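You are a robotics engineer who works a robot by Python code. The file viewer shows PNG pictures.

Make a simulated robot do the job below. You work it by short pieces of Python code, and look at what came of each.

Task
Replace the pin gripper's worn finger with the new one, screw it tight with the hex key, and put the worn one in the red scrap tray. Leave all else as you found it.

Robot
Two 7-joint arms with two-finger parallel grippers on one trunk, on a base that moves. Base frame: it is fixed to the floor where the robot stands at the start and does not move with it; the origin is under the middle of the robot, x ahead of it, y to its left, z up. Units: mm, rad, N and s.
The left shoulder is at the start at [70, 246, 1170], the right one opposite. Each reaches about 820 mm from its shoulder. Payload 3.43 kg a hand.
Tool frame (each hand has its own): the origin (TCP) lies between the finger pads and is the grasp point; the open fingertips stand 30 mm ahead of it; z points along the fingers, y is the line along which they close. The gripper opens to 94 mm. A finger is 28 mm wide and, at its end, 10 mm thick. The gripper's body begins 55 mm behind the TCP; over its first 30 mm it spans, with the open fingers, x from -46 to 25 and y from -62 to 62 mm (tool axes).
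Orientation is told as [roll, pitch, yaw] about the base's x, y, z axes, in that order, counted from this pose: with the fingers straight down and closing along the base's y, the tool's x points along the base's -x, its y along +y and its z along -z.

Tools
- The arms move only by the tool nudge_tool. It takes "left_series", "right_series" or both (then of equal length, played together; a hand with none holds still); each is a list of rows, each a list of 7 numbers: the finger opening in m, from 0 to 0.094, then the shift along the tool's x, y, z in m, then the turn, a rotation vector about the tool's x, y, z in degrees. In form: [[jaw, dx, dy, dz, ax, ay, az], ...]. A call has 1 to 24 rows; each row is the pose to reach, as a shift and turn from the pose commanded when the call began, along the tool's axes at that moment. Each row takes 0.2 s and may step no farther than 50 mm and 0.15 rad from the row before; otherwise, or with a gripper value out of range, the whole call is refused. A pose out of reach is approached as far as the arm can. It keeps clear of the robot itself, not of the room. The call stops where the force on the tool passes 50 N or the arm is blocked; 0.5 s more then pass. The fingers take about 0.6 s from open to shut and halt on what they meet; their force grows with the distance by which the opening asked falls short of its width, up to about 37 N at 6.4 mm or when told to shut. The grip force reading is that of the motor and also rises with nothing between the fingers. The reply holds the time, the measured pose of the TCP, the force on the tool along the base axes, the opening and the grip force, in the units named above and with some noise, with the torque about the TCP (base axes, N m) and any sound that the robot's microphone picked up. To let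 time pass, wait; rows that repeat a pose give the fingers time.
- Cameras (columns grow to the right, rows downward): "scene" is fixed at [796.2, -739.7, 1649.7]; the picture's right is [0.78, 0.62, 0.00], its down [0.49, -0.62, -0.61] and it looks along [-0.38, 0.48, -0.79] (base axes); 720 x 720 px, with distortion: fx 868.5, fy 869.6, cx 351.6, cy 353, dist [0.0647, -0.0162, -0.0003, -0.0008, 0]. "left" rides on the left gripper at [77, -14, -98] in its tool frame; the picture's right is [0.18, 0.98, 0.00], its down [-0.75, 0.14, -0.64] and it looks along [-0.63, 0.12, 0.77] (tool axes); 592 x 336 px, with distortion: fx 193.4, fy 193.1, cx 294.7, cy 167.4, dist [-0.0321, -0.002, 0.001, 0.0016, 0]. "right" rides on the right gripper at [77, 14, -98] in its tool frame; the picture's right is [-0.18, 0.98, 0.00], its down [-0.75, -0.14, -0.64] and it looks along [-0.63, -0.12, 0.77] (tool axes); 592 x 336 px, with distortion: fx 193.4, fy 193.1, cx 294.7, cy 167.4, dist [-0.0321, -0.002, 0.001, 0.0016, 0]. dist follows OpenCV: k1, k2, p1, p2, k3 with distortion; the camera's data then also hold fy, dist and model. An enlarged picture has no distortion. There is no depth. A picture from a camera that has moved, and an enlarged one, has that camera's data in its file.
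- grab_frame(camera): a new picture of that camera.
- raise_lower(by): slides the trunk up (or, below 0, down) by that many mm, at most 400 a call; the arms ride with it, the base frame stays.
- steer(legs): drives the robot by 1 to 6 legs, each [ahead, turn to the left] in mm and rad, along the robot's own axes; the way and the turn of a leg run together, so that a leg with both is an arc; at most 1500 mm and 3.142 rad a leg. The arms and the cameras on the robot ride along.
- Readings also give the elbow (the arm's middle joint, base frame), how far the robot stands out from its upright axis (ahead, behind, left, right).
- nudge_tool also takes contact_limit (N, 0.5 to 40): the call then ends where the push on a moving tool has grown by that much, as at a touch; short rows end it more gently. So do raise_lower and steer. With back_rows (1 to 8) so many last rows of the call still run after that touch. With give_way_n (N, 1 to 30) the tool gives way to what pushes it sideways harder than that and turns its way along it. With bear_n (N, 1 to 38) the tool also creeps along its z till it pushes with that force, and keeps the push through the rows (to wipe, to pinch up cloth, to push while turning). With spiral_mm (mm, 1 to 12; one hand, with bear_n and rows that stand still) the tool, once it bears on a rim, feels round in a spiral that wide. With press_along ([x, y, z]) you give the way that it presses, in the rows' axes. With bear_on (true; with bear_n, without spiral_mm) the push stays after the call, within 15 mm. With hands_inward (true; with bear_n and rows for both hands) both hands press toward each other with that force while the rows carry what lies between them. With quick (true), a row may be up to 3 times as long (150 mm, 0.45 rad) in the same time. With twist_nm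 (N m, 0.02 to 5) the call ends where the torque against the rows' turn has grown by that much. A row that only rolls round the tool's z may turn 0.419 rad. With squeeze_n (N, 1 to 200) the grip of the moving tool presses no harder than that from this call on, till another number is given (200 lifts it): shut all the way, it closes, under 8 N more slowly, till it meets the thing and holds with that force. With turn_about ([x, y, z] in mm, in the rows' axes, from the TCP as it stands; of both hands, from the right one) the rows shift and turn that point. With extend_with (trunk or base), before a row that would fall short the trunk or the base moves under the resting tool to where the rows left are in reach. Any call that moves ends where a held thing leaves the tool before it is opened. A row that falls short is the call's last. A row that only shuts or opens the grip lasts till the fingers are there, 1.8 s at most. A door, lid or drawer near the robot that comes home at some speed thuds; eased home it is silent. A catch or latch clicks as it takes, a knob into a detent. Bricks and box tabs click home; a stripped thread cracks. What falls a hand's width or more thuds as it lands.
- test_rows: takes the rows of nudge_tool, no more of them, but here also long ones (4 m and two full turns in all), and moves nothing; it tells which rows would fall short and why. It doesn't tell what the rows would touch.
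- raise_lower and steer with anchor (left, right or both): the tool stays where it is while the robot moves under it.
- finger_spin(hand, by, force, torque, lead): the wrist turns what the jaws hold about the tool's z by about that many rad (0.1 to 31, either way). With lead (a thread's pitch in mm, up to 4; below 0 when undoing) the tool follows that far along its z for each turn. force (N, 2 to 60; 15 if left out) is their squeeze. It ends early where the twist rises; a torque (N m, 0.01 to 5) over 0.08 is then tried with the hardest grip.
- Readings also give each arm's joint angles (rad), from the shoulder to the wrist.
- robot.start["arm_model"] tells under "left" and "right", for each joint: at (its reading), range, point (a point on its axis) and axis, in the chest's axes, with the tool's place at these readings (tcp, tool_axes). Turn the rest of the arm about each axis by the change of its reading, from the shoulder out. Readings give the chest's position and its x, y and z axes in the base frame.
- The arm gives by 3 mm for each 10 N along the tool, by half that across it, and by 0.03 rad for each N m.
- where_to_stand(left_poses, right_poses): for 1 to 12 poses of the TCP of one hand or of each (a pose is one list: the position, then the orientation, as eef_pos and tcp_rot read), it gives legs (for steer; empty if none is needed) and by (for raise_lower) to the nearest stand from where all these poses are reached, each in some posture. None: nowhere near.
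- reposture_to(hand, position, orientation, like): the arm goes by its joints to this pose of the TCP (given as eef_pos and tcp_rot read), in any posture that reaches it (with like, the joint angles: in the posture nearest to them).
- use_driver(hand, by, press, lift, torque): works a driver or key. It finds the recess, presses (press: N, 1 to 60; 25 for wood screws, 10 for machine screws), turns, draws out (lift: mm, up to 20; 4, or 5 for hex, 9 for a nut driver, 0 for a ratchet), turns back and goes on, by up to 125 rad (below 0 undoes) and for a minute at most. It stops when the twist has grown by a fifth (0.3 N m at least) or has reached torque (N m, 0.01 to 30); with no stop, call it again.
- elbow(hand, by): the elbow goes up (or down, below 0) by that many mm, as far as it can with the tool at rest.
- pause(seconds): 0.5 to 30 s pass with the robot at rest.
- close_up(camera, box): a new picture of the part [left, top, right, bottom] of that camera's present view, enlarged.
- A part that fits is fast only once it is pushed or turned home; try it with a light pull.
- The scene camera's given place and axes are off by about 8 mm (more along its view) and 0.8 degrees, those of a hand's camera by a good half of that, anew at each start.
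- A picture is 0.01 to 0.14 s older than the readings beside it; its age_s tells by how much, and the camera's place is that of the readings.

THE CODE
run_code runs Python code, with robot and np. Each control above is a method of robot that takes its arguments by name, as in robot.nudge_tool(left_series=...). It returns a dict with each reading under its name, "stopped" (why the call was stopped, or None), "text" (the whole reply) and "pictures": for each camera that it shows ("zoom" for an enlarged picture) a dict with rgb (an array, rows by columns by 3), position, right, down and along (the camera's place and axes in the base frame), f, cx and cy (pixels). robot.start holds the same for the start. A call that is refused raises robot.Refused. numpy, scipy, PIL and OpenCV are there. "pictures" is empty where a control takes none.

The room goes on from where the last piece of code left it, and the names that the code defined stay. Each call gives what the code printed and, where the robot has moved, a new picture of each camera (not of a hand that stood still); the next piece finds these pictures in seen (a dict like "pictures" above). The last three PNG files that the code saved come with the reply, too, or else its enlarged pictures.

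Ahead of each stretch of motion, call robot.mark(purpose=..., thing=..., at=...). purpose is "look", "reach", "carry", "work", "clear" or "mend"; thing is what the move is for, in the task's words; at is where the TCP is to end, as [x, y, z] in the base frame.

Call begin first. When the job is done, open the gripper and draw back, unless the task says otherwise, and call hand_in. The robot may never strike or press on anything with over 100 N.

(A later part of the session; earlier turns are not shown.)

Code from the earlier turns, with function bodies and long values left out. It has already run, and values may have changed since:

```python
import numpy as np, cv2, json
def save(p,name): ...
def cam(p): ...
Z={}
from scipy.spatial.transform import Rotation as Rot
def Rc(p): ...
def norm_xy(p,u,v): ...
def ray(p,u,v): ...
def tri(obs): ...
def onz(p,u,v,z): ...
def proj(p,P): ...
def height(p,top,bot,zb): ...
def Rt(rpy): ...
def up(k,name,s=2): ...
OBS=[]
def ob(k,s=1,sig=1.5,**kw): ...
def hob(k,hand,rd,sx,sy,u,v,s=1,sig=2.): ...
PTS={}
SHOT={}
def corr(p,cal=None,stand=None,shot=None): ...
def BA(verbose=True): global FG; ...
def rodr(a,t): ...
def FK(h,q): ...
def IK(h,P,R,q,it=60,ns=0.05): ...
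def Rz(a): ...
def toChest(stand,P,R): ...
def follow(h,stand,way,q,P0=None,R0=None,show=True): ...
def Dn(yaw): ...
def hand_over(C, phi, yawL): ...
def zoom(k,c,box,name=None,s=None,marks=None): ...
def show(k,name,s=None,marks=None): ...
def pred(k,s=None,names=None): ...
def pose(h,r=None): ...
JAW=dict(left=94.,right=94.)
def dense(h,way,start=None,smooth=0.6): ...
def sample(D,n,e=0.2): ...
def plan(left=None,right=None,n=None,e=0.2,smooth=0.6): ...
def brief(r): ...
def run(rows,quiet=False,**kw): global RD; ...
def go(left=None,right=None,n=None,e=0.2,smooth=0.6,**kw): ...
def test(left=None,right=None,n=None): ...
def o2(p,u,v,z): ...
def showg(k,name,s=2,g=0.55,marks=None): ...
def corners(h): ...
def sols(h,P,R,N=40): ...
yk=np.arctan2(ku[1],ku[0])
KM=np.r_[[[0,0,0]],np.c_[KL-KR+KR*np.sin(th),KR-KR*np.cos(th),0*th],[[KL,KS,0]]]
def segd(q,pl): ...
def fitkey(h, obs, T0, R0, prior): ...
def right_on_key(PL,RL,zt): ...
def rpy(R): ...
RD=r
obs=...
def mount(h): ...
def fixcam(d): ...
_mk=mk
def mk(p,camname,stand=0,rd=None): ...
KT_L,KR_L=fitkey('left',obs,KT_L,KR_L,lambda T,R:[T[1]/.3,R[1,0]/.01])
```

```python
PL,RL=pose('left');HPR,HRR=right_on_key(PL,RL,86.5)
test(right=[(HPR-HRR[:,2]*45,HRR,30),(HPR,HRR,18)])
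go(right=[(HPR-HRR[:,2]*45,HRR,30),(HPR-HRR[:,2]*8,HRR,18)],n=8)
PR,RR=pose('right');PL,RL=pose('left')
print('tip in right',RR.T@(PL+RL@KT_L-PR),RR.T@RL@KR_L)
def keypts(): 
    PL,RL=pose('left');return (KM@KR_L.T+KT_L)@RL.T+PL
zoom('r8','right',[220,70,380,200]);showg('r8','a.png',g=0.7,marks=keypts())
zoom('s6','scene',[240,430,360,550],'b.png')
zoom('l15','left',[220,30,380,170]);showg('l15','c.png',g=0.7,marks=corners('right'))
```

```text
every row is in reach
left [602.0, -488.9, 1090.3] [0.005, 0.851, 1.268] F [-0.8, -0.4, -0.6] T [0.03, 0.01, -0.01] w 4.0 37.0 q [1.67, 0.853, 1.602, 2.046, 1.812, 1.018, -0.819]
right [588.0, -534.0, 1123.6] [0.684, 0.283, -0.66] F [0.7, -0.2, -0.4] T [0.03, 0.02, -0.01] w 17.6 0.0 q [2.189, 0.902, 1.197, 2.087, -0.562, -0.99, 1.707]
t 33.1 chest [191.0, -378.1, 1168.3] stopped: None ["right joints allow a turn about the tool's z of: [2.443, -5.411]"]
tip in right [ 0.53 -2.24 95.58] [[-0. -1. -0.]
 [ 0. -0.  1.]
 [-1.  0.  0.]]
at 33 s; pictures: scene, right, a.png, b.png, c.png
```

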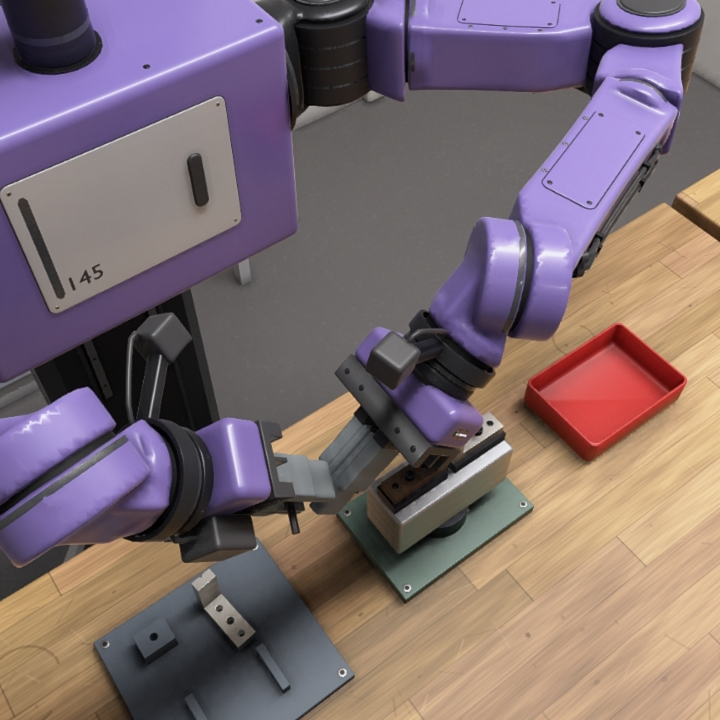

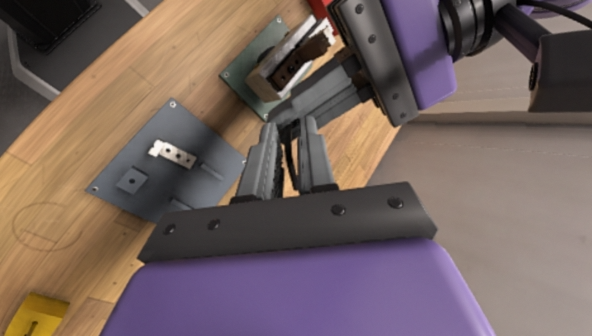

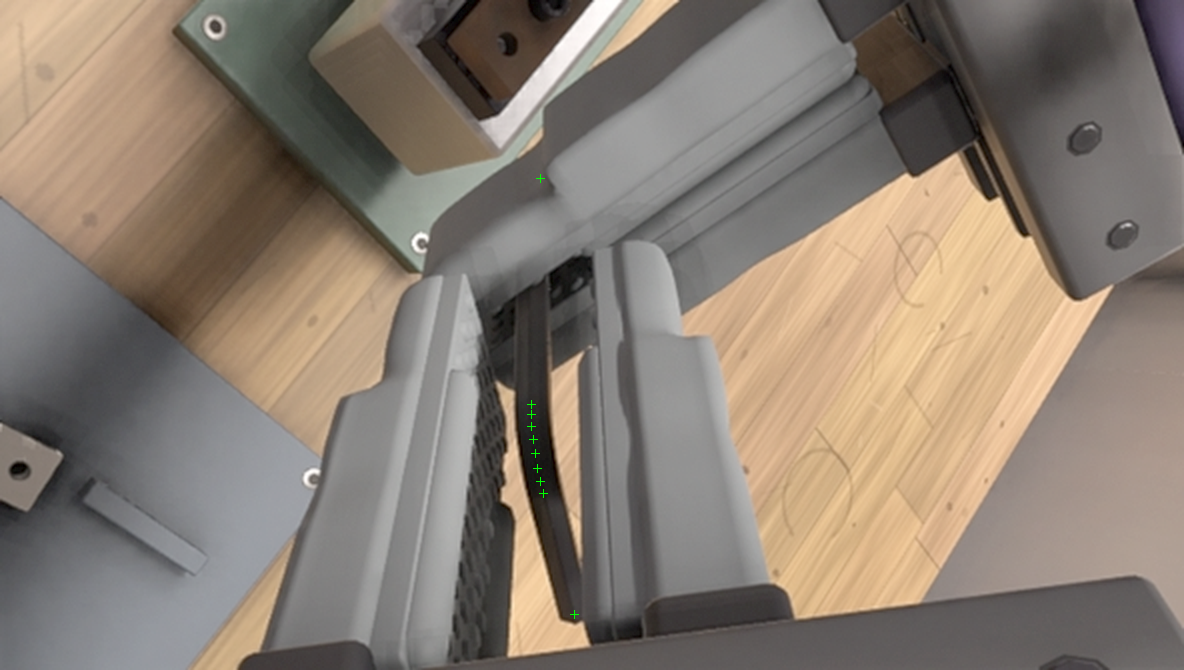

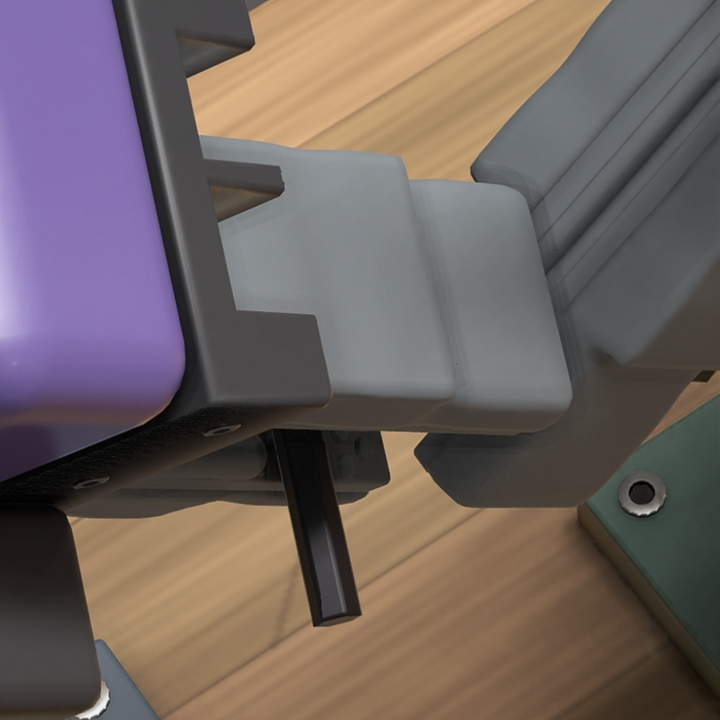

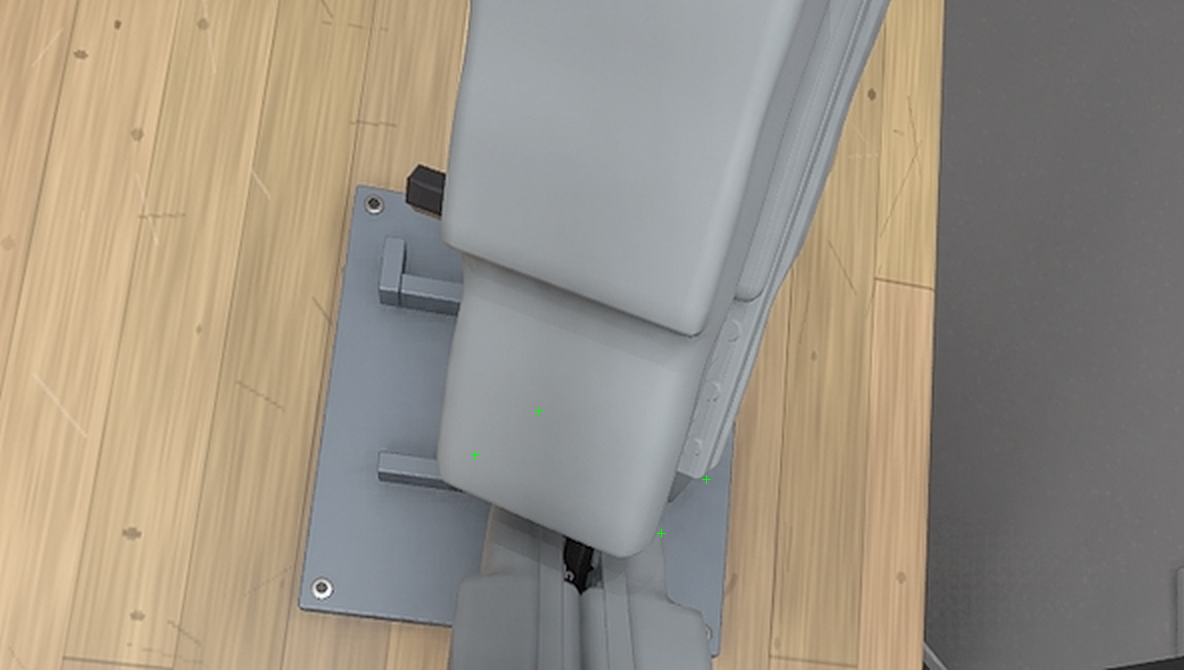

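```python
d=RR.T@(PL+RL@KT_L-PR)-[0,0,87.0];d/=1000;print(d)
run(dict(right_series=[[0.017,*(d*.4),0,0,0],[0.015,*(d*.85),0,0,0],[0.013,*d,0,0,0],[0.012,*d,0,0,0]]),contact_limit=6)
PR,RR=pose('right');PL,RL=pose('left');print('tip in right',RR.T@(PL+RL@KT_L-PR))
if not RD['stopped']:
    run(dict(right_series=[[0.0,0,0,0,0,0,0],[0.0,0,0,0,0,0,0]]),squeeze_n=200)
    PR,RR=pose('right');PL,RL=pose('left');print('tip in right',RR.T@(PL+RL@KT_L-PR))
    zoom('r9','right',[220,70,380,200]);showg('r9','a.png',g=0.7,marks=keypts())
    zoom('s7','scene',[240,430,360,550],'b.png')
```

```text
[ 0.   -0.    0.01]
left [602.0, -489.0, 1090.3] [0.005, 0.851, 1.268] F [0.5, 0.0, 0.7] T [0.0, 0.0, -0.01] w 4.0 36.9 q [1.67, 0.853, 1.602, 2.046, 1.812, 1.018, -0.819]
right [587.9, -529.9, 1114.8] [0.684, 0.283, -0.66] F [-0.4, -0.6, -0.2] T [-0.01, -0.02, -0.01] w 12.5 0.0 q [2.178, 0.892, 1.185, 2.094, -0.585, -0.958, 1.703]
t 34.3 chest [190.9, -378.2, 1168.3] stopped: None ["right joints allow a turn about the tool's z of: [2.618, -5.411]"]
tip in right [ 0.44  1.04 86.4 ]
left [601.7, -488.6, 1090.2] [0.003, 0.85, 1.267] F [-1.6, 1.1, -0.7] T [-0.04, -0.02, -0.09] w 4.0 36.5 q [1.67, 0.853, 1.604, 2.046, 1.812, 1.019, -0.822]
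right [587.8, -529.5, 1114.8] [0.684, 0.283, -0.66] F [0.6, -1.7, 0.9] T [-0.02, -0.02, 0.0] w 8.1 36.4 q [2.18, 0.89, 1.185, 2.096, -0.586, -0.958, 1.705]
t 35.1 chest [191.0, -378.1, 1168.3] stopped: None ["right joints allow a turn about the tool's z of: [2.618, -5.411]"]
tip in right [ 0.54  0.91 86.45]
at 35 s; pictures: scene, right, a.png, b.png
```

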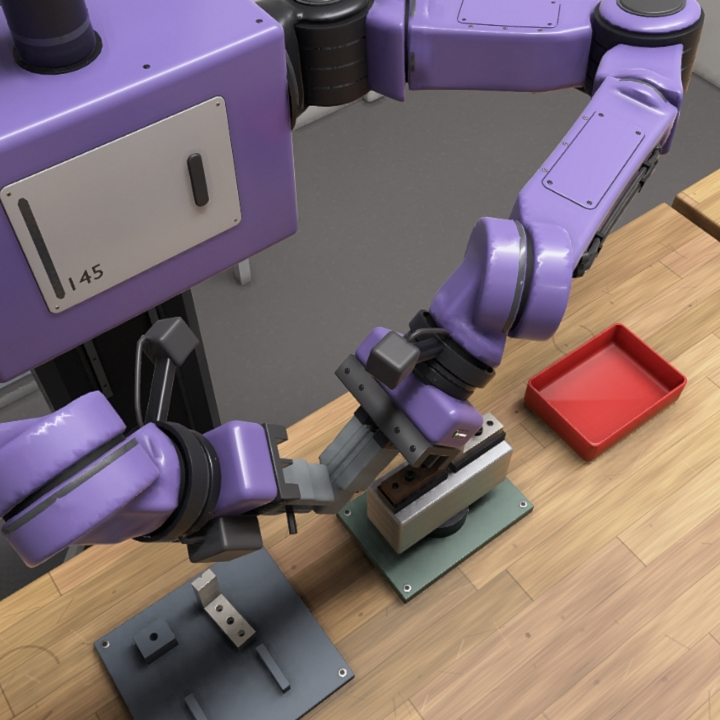

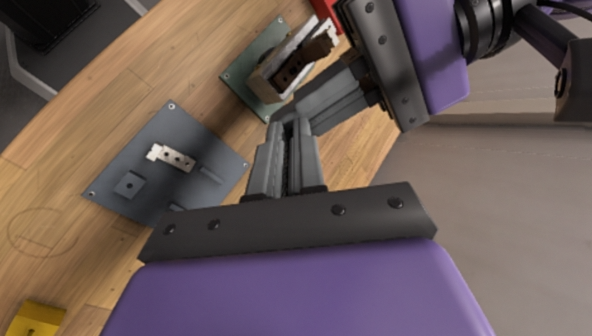

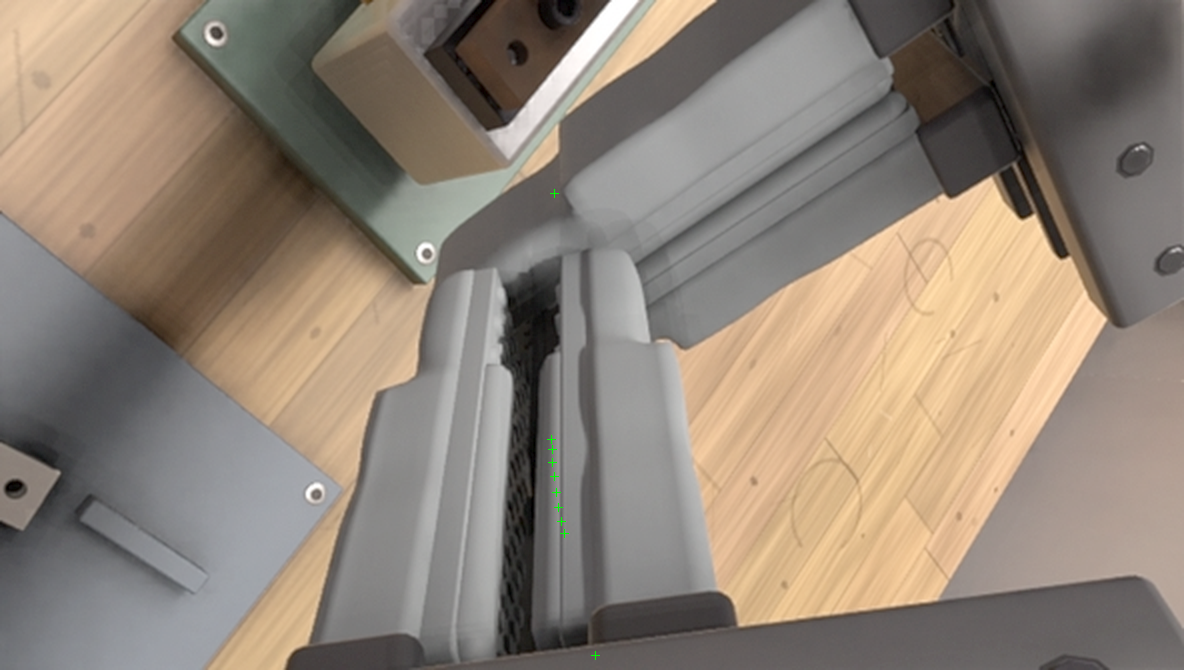

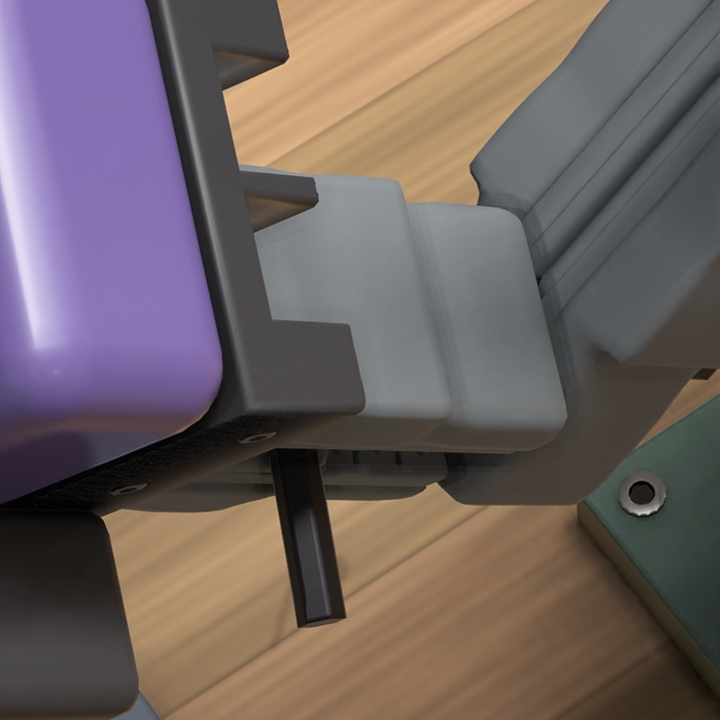

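```python
def ontool(k,u_,v_,axis,val,s=2):
    p=Z[k];q=corr(p,shot={});o,d=ray(q,(u_+.5)/s-.5,(v_+.5)/s-.5);o=p['R'].T@(o-p['P']);d=p['R'].T@d
    return o+d*(val-o[axis])/d[axis]
print(ontool('r9',497,270,0,13.6),ontool('r9',497,364,0,13.6),ontool('r9',509,372,0,13.6))
print(ontool('l6',419,256,0,13.6),ontool('l6',405,486,0,13.6),ontool('l6',439,524,0,13.6))
print(ontool('rfa',567,157,1,-47.8),ontool('rfa',475,342,1,-47.8),ontool('rfa',522,370,1,-46),ontool('rfa',600,572,1,-47.8),ontool('rfa',640,595,1,-46))
print(ontool('l15',695,478,0,0) )
zoom('r10','right',[255,105,335,165]);showg('r10','a.png',g=0.5)
zoom('l16','left',[255,80,345,165]);showg('l16','b.png',g=0.7)
```

```text
[13.6  -4.72 29.45] [13.6  -3.36  3.16] [13.6  -1.71  0.8 ]
[ 13.6  -13.65  30.32] [ 13.6  -13.04   3.38] [ 13.6  -10.9    0.16]
[ 13.63 -47.8   29.94] [ 13.02 -47.8    4.48] [  9.63 -46.     5.24] [ -9.37 -47.8    4.46] [-12.78 -46.     5.05]
[ 0.   27.58 66.06]
at 35 s; pictures: a.png, b.png
```

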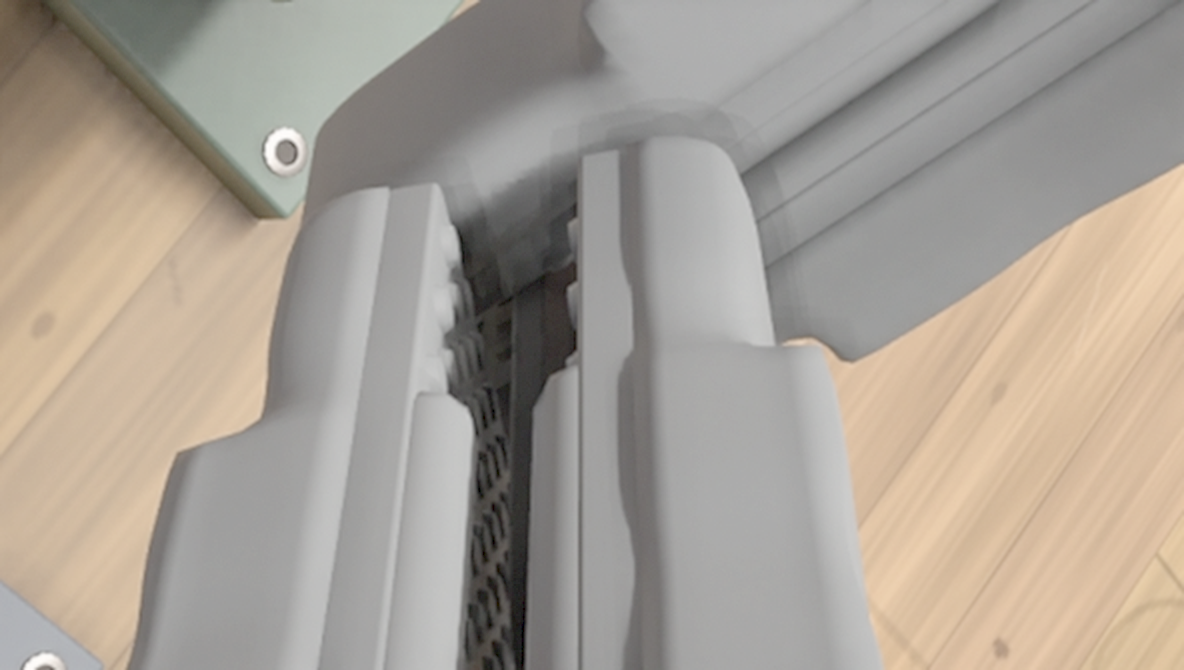

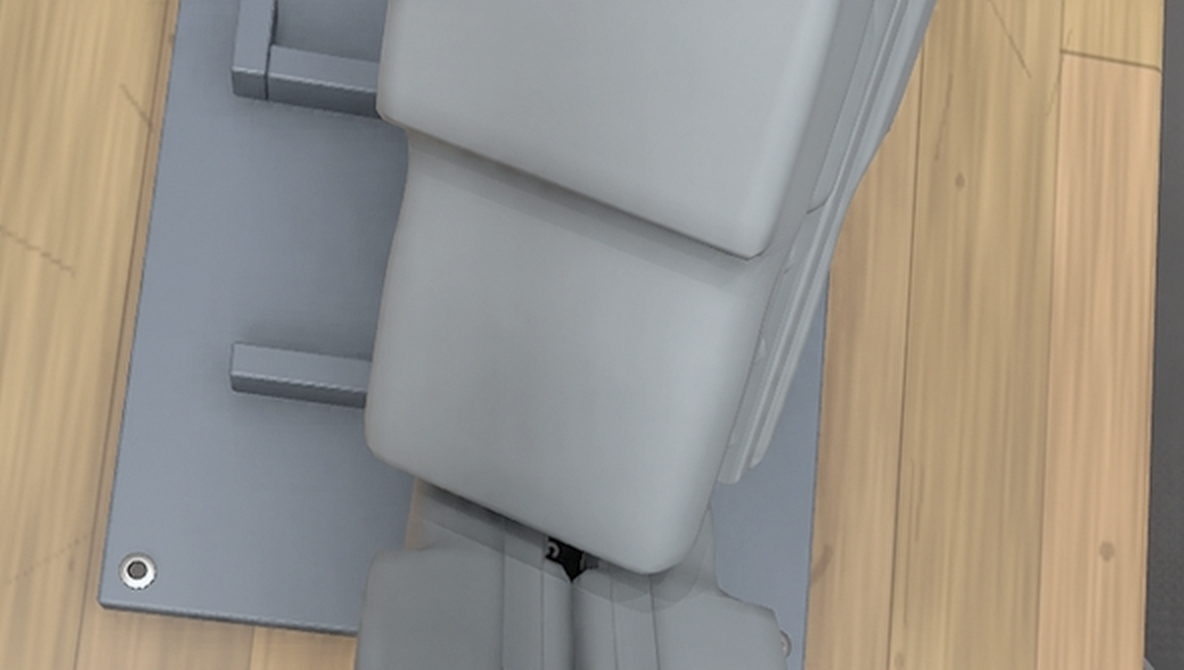

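```python
robot.mark(purpose='mend',thing='hex key',at=list(map(float,PR-RR[:,2]*14)))
run(dict(right_series=[[0.013,0,0,0,0,0,0],[0.014,0,0,0,0,0,0],[0.014,0,0.0002,-0.005,0,0,0],[0.014,0,0.0004,-0.011,0,0,0],[0.014,0,0.0005,-0.014,0,0,0]]))
PR,RR=pose('right');PL,RL=pose('left');print('tip in right',RR.T@(PL+RL@KT_L-PR))
zoom('r11','right',[245,85,345,185]);showg('r11','a.png',g=0.55,marks=keypts())
zoom('s8','scene',[240,430,360,550],'b.png',marks=keypts())
zoom('l17','left',[220,30,380,170]);showg('l17','c.png',g=0.7,marks=keypts())
```

```text
left [602.0, -488.9, 1090.2] [0.005, 0.848, 1.27] F [-0.6, -1.0, -0.8] T [0.0, 0.02, -0.01] w 4.0 37.3 q [1.67, 0.853, 1.602, 2.046, 1.812, 1.018, -0.819]
right [586.2, -538.2, 1125.5] [0.684, 0.283, -0.66] F [-0.3, 0.3, 1.3] T [0.01, -0.02, 0.0] w 14.1 0.1 q [2.201, 0.916, 1.19, 2.093, -0.548, -1.0, 1.702]
t 36.7 chest [190.9, -378.1, 1168.3] stopped: None ["right joints allow a turn about the tool's z of: [2.443, -5.411]"]
tip in right [  1.16  -0.14 100.16]
at 37 s; pictures: scene, right, a.png, b.png, c.png
```

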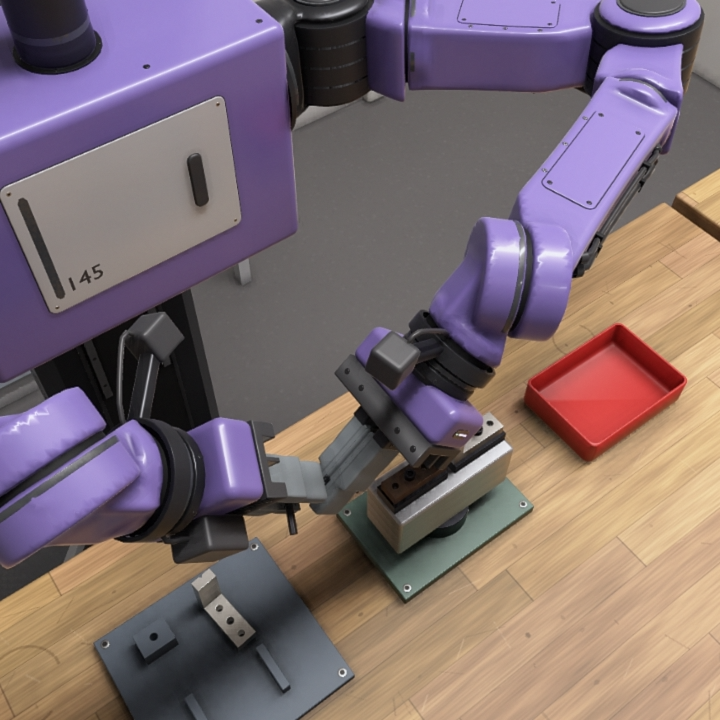

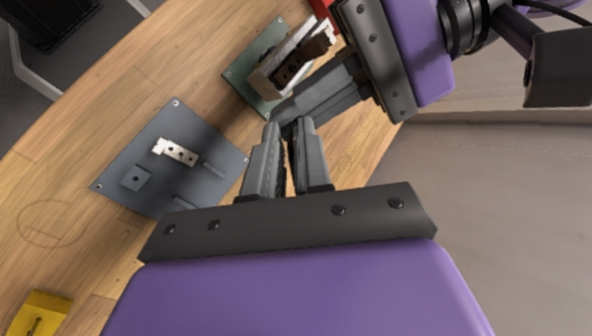

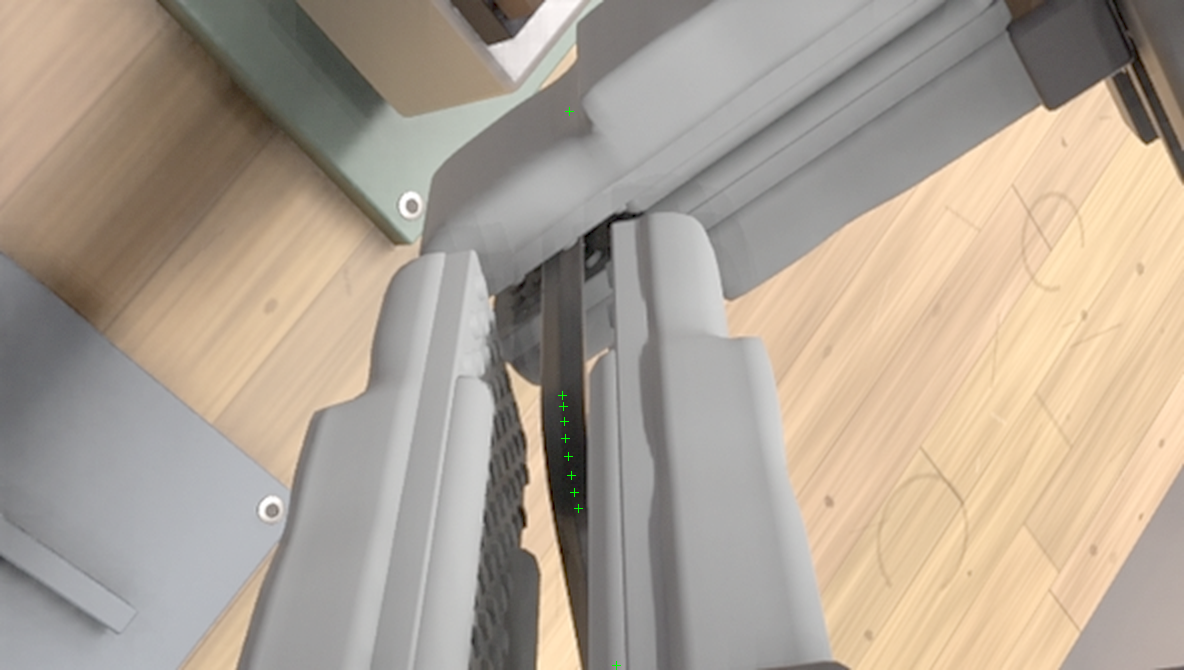

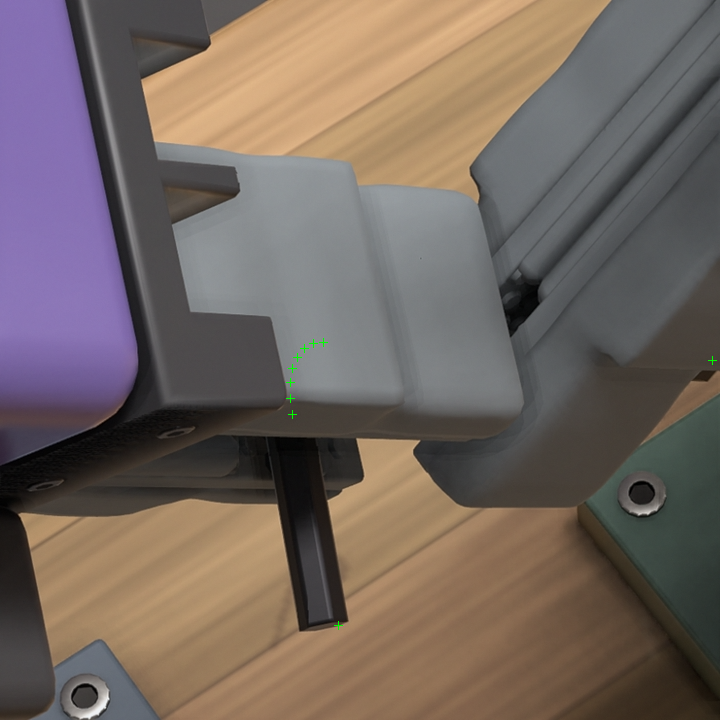

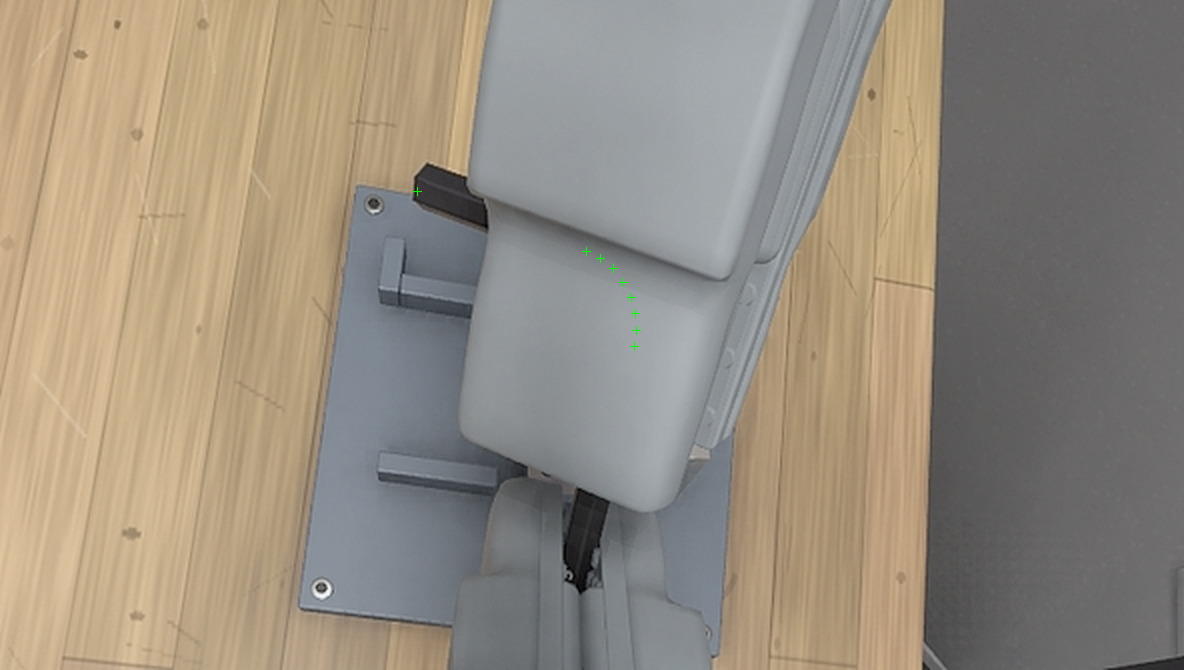

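```python
KR_L=KR_L@rodr(np.array([1.,0,0]),np.radians(-4));print('roll',np.degrees(np.arctan2(KR_L[2,1],-KR_L[1,1])),proj(corr(Z['s8']),keypts()[-1]),2*proj(corr(Z['l17']),keypts()[-1]))
assert abs(np.degrees(np.arctan2(KR_L[2,1],-KR_L[1,1]))-30)<1.5
HPR,HRR=right_on_key(PL,RL,100.8)
d=RR.T@(HPR-PR)/1000;a=np.degrees(Rot.from_matrix(RR.T@HRR).as_rotvec());print(d*1000,a)
run(dict(right_series=[[0.012,*(d*.6),*(a*.6)],[0.010,*d,*a],[0.008,*d,*a],[0.0,*d,*a],[0.0,*d,*a]]))
PR,RR=pose('right');PL,RL=pose('left');print('tip in right',RR.T@(PL+RL@KT_L-PR))
zoom('s9','scene',[240,430,360,550],'b.png',marks=keypts())
```

```text
roll 29.817410370785215 [[322.29 629.71]] [[426.47 188.1 ]]
[ 0.79 -0.17 -0.64] [-0.01  0.21  4.14]
left [602.0, -488.9, 1090.2] [0.004, 0.849, 1.269] F [0.6, 0.3, 0.4] T [0.06, -0.01, -0.07] w 4.0 37.1 q [1.672, 0.853, 1.602, 2.046, 1.81, 1.019, -0.819]
right [585.8, -538.5, 1125.7] [0.665, 0.333, -0.719] F [0.4, 0.1, 0.2] T [0.01, 0.03, -0.02] w 4.3 36.9 q [2.218, 0.913, 1.171, 2.091, -0.531, -0.995, 1.763]
t 38.4 chest [191.0, -378.2, 1168.3] stopped: None ["right joints allow a turn about the tool's z of: [2.443, -5.411]"]
tip in right [  0.55   0.17 100.57]
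at 38 s; pictures: scene, right, b.png
```

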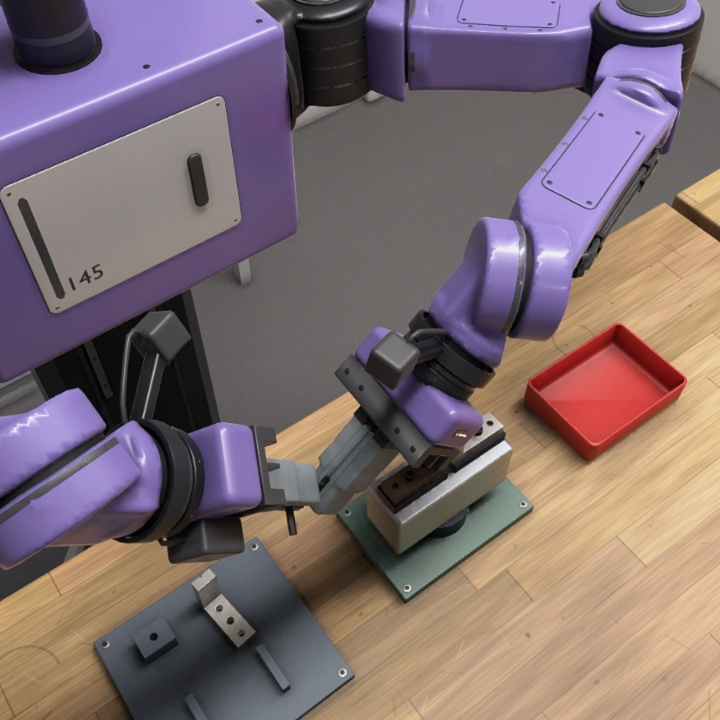

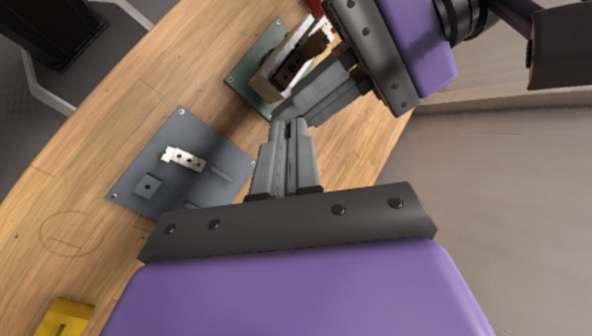

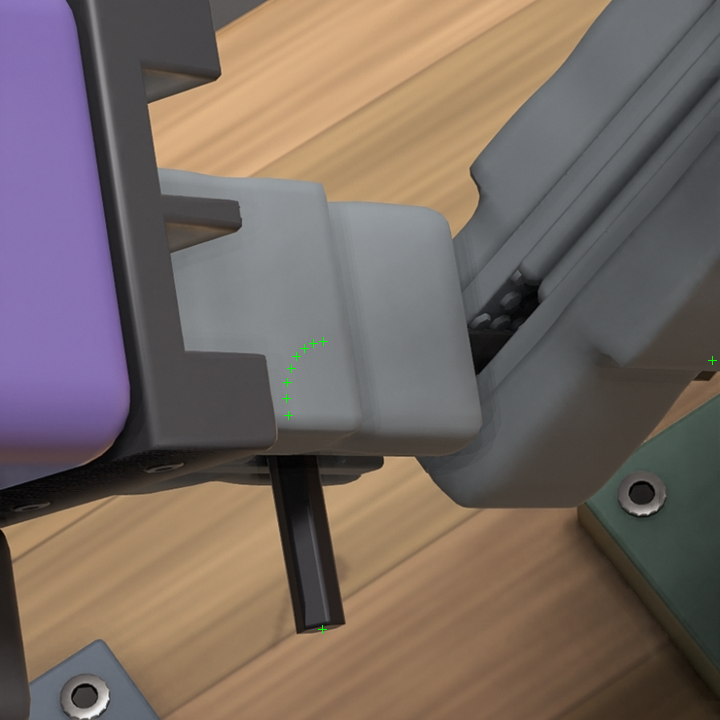

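```python
KT_R=RR.T@(PL+RL@KT_L-PR);print(KT_R)
HO=dict(PL=PL,RL=RL,PR=PR,RR=RR)
WAIT=np.array([775,-285,1130.]);yR=yk-np.pi/2
tgt=PTS['sw']+[0,0,100.6+14]
Dl=dense('left',[(PL-RL[:,2]*55,RL,28),(WAIT,RL,28)]);Dr=dense('right',[(tgt,Dn(yR),0)])
L=[[0.012,0,0,0,0,0,0],[0.020,0,0,0,0,0,0]];JAW['left']=20;Dl=dense('left',[(PL-RL[:,2]*55,RL,28),(WAIT,RL,28)])
L+=sample(Dl,15,0.25);Rr=[[0.0,0,0,0,0,0,0]]*6+sample(Dr,11,0.25)
rows=dict(left_series=L,right_series=Rr);print(robot.test_rows(**rows)['text'])
```

```text
[  0.55   0.17 100.57]
every row is in reach
at 38 s; pictures: scene
```

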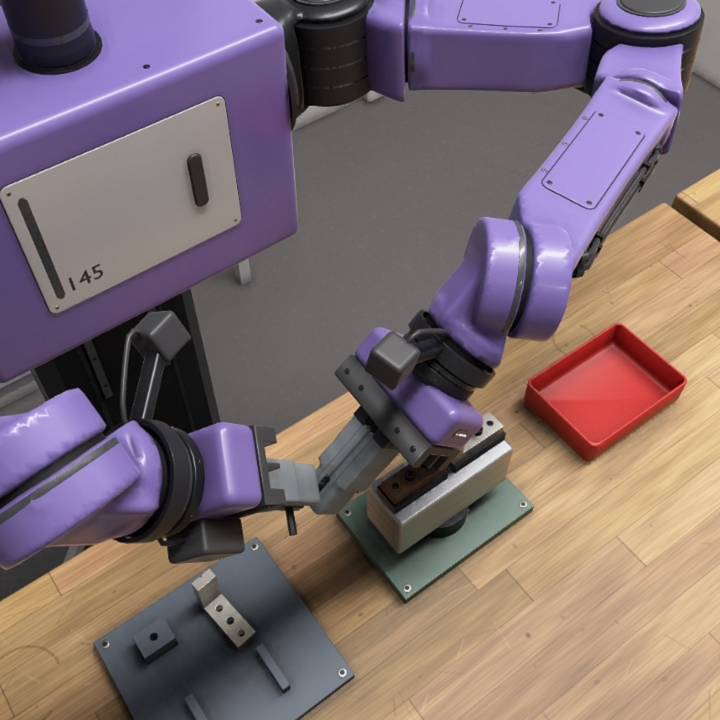

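```python
robot.mark(purpose='carry',thing='hex key',at=list(map(float,tgt)))
run(rows)
PR,RR=pose('right')
def tipw(): 
    PR,RR=pose('right');return PR+RR@KT_R
def zoomat(k,c,X,w,name,g=0.7,marks=None):
    p=mk(robot.grab_frame(camera=c)['pictures'][c],c,rd=RD);u_,v_=proj(corr(p),X)[0]
    H,W=p['rgb'].shape[:2];hh=w*H/W
    l=np.clip(u_-w/2,0,W-w);t=np.clip(v_-hh/2,0,H-hh)
    zoom(k,c,[l,t,l+w,t+hh]);showg(k,name,s=1 if c=='scene' else 2,g=g,marks=marks)
zoomat('r12','right',PTS['sw'],98,'a.png',marks=[tipw(),PTS['sw']])
zoomat('s10','scene',PTS['sw']+[0,0,10],120,'b.png',marks=[tipw(),PTS['sw']])
zoomat('l18','left',PTS['sw']+[0,0,15],98,'c.png',marks=[tipw(),PTS['sw']])
```

```text
left [774.1, -286.0, 1129.1] [0.005, 0.853, 1.271] F [0.2, -0.2, -1.1] T [0.01, 0.01, 0.03] w 28.1 0.1 q [1.74, 1.086, 1.592, 1.48, 1.904, 1.709, -1.714]
right [614.3, -414.0, 1114.9] [0.004, -0.003, -0.307] F [-0.4, 0.7, -0.9] T [0.02, 0.02, -0.01] w 4.3 37.2 q [2.286, 0.045, 1.223, 1.518, -0.332, -1.641, 1.798]
t 42.8 chest [189.9, -379.3, 1167.7] stopped: None ["left joints allow a turn about the tool's z of: [1.222, -4.712]", "right joints allow a turn about the tool's z of: [1.745, -5.76]"]
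at 43 s; pictures: scene, right, left, a.png, b.png, c.png
```

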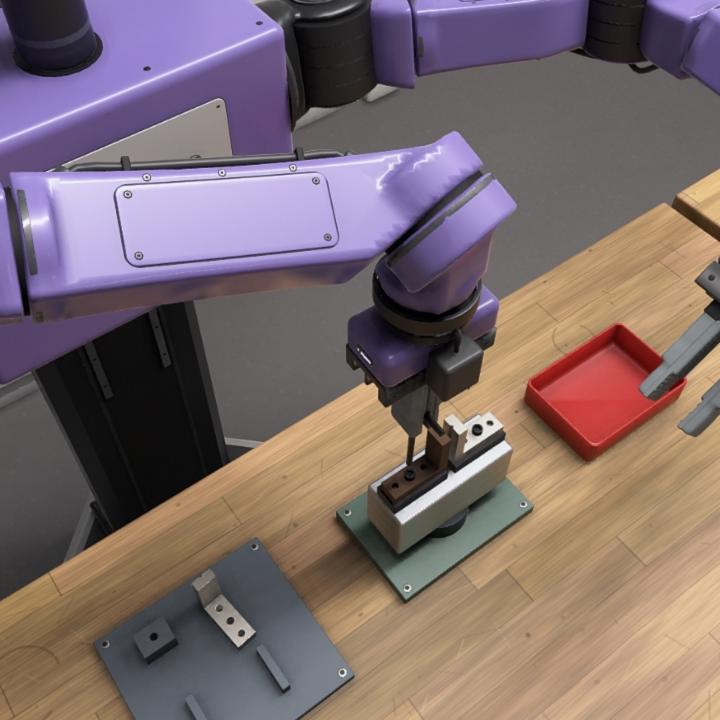

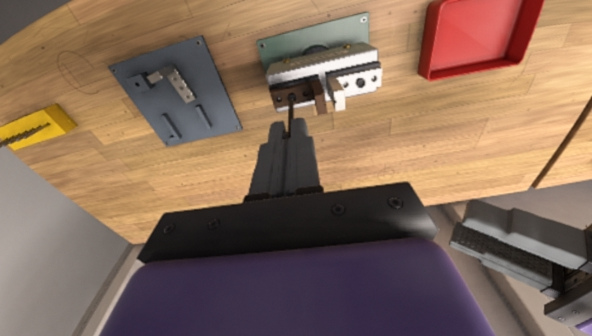

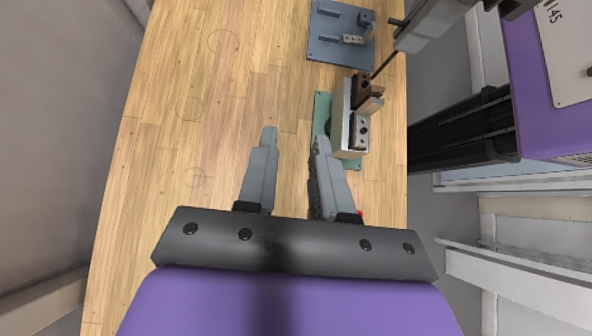

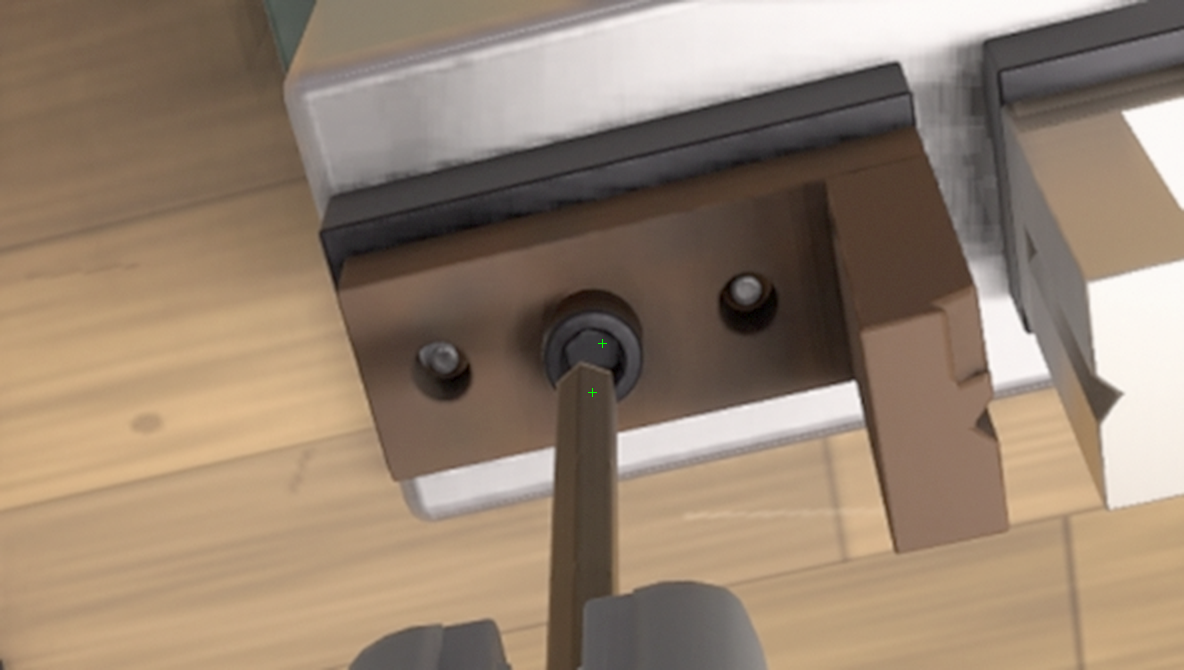

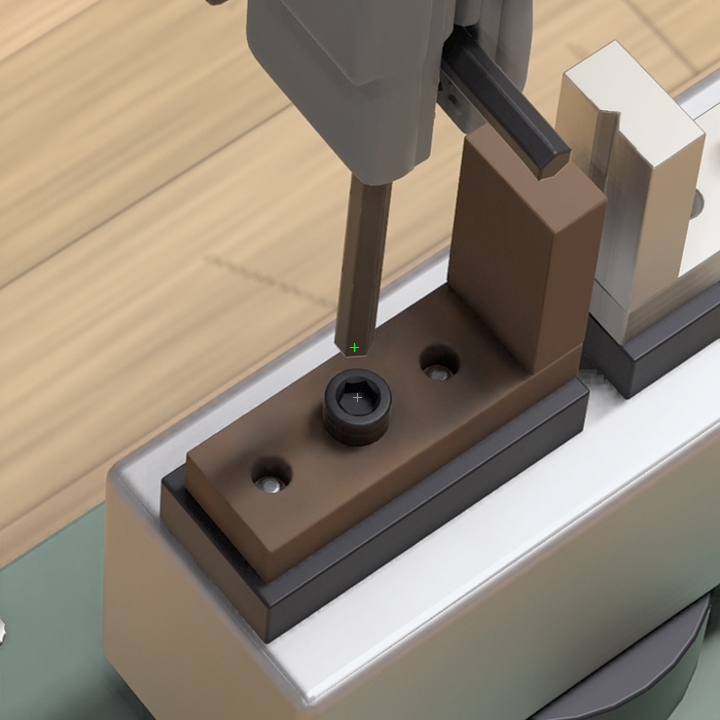

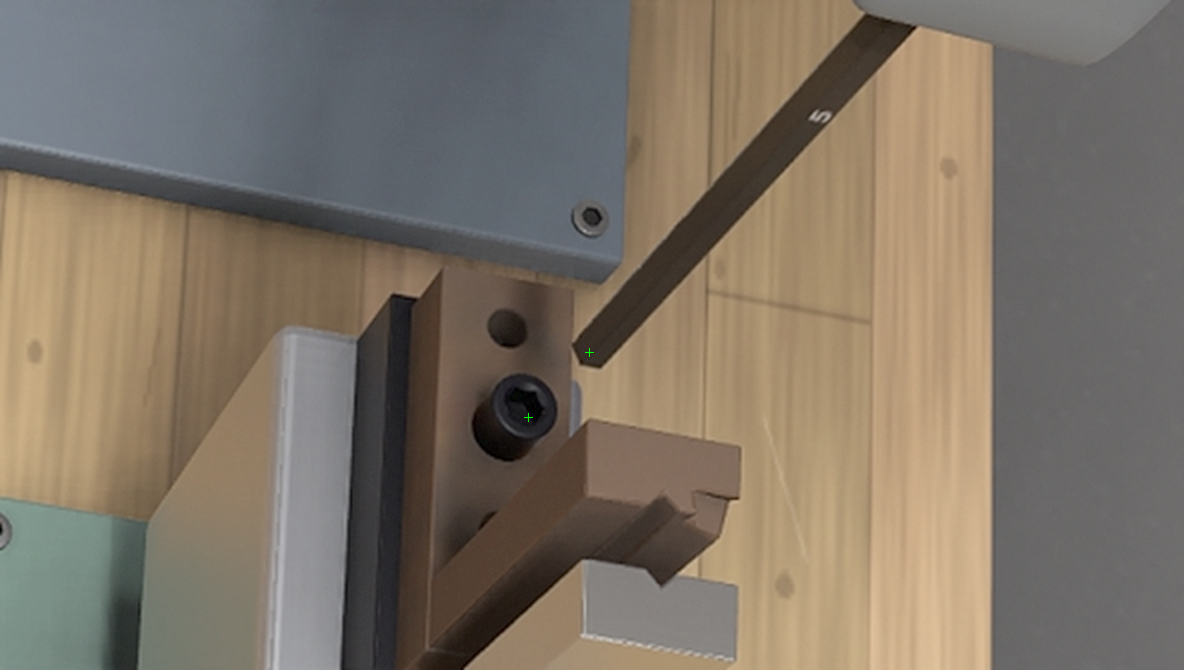

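```python
ob('r12',2,sw=(593,358),wh1=(443,372),wh2=(748,304),wc1=(394,480),wc2=(337,292),wt1=(897,552),wt2=(862,328),tip1=(586,389))
ob('s10',sw=(357,396),tip1=(353,344),wh1=(271,474),wh2=(439,362))
ob('l18',2,sw=(525,407),tip1=(590,352),wh1=(507,328),wc1=(443,268),wc2=(574,292),wt1=(589,420),wt2=(740,447),pb_nl=(590,218))
BA()
def tri2(*o): return tri([(corr(Z[k]),(u_+.5)/s-.5,(v_+.5)/s-.5) for k,s,u_,v_ in o])
print(PTS['tip1']-PTS['sw'],'tip in tool',RR.T@(PTS['tip1']-PR))
```

```text
cost 54.360962982599915 big [('l2', 'ktip', array([-2.1,  0.7])), ('l6', ('left', -1, 1), array([ 0.8, -2. ])), ('r7', ('right', -1, 1), array([-0.5, -2.9]))]
scene [  8.93  -5.95  -8.19 -11.18   3.29   6.11] [1.78 1.48 0.84 1.89 2.34 1.04]
left [-1.04 -6.35 -5.86 -8.61  7.62  3.76] [0.29 0.4  0.54 1.86 1.52 1.46]
right [ 3.17  2.67 -3.39  1.37  0.78  5.14] [0.33 0.41 0.56 1.95 1.65 1.61]
fg [13.7   0.88 29.92]
bh [ 505.81 -633.06  905.16] [0.43 0.4  0.78]
gb_fl [ 691.29 -319.93  892.02] [0.56 0.6  0.67]
gb_fr [ 651.74 -458.48  892.02] [0.54 0.53 0.67]
gb_nl [ 601.06 -294.57  892.02] [0.69 0.79 0.67]
gb_nr [ 561.37 -432.51  892.02] [0.4  0.4  0.66]
gh2 [ 641.08 -324.39  995.32] [0.42 0.48 0.5 ]
k5 [ 587.71 -620.1   904.91] [0.35 0.38 0.73]
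kend [ 607.32 -672.03  901.8 ] [0.41 0.41 0.85]
ktip [ 600.76 -574.25  901.38] [0.39 0.42 0.86]
nc1 [ 567.96 -593.65  897.24] [0.37 0.38 0.63]
nc2 [ 570.75 -574.65  897.24] [0.38 0.39 0.63]
nh1 [ 530.65 -578.58  897.24] [0.41 0.41 0.63]
nh2 [ 546.09 -580.92  897.25] [0.37 0.39 0.63]
nh3 [ 561.48 -583.04  897.24] [0.36 0.38 0.63]
nt1 [ 520.25 -586.93  937.27] [0.39 0.39 0.66]
nt2 [ 523.14 -567.83  937.27] [0.41 0.4  0.66]
pb_fl [ 650.93 -552.94  887.85] [0.43 0.42 0.63]
pb_fr [ 608.1  -701.01  887.88] [0.47 0.49 0.63]
pb_nl [ 512.11 -513.2   887.86] [0.39 0.39 0.63]
pb_nr [ 469.91 -661.14  887.85] [0.51 0.46 0.63]
sg [ 636.52 -339.24 1001.01] [0.37 0.46 0.52]
sw [ 615.38 -413.34 1001.02] [0.28 0.32 0.52]
tip1 [ 613.63 -413.08 1013.92] [0.3  0.34 0.55]
wc1 [ 618.68 -438.58  995.28] [0.31 0.35 0.5 ]
wc2 [ 599.81 -433.07  995.31] [0.31 0.35 0.5 ]
wh1 [ 611.4  -428.3   995.31] [0.28 0.32 0.49]
wh2 [ 619.88 -398.58  995.32] [0.3  0.35 0.5 ]
wt1 [ 631.85 -392.3  1035.3 ] [0.3  0.34 0.49]
wt2 [ 612.91 -387.05 1035.3 ] [0.3  0.33 0.49]
[-1.75  0.26 12.89] tip in tool [  1.22   0.27 100.98]
at 43 s; pictures: none, as the robot has not moved
```

```python
KT_R=np.array([1.0,0.25,100.9])
robot.mark(purpose='work',thing='screw of the worn finger',at=list(map(float,PTS['sw']+[0,0,98])))
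PR,RR=pose('right');tipnow=PTS['tip1'];Rg=Dn(yR)
go(right=[(PR+(PTS['sw']+[0,0,6]-tipnow)+RR@KT_R-Rg@KT_R,Rg,0)],n=3)
print('tip-screw',tipw()-PTS['sw'])
r=robot.use_driver(hand='right',by=-6.5,press=10,lift=5);RD=r;brief(r)
print('tip-screw',tipw()-PTS['sw'])
def look3(n,X=None):
    X=PTS['sw'] if X is None else X
    zoomat('r%d'%n,'right',X,98,'a.png',marks=[tipw(),X])
    zoomat('s%d'%n,'scene',X+[0,0,20],130,'b.png',marks=[tipw(),X])
    zoomat('l%d'%n,'left',X+[0,0,25],130,'c.png',marks=[tipw(),X])
look3(20)
```

```text
left [774.4, -285.6, 1128.8] [0.005, 0.853, 1.269] F [0.4, -0.7, 0.0] T [0.03, -0.01, 0.02] w 28.1 0.0 q [1.74, 1.086, 1.592, 1.48, 1.904, 1.709, -1.714]
right [616.0, -411.8, 1108.6] [-0.006, 0.001, -0.307] F [0.4, 0.4, 0.6] T [-0.02, 0.01, -0.03] w 4.3 36.8 q [2.278, 0.033, 1.213, 1.508, -0.333, -1.639, 1.791]
t 43.8 chest [189.9, -378.9, 1167.7] stopped: None ["right joints allow a turn about the tool's z of: [1.745, -5.76]"]
tip-screw [-0.54  1.53  6.68]
left [774.3, -285.6, 1129.1] [0.004, 0.853, 1.269] F [0.6, 0.4, -0.2] T [0.01, 0.0, -0.02] w 28.1 0.1 q [1.745, 1.082, 1.592, 1.477, 1.902, 1.716, -1.712]
right [616.3, -414.0, 1108.7] [-0.008, -0.005, -1.469] F [-0.3, -0.3, -0.9] T [0.01, 0.0, -0.01] w 4.3 36.8 q [1.791, 0.086, 1.724, 1.501, -0.581, -2.203, -2.852]
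t 108.5 chest [190.2, -378.8, 1163.9] stopped: None ['turned: -5.655']
tip-screw [ 0.31 -0.23  6.77]
at 108 s; pictures: scene, right, a.png, b.png, c.png
```

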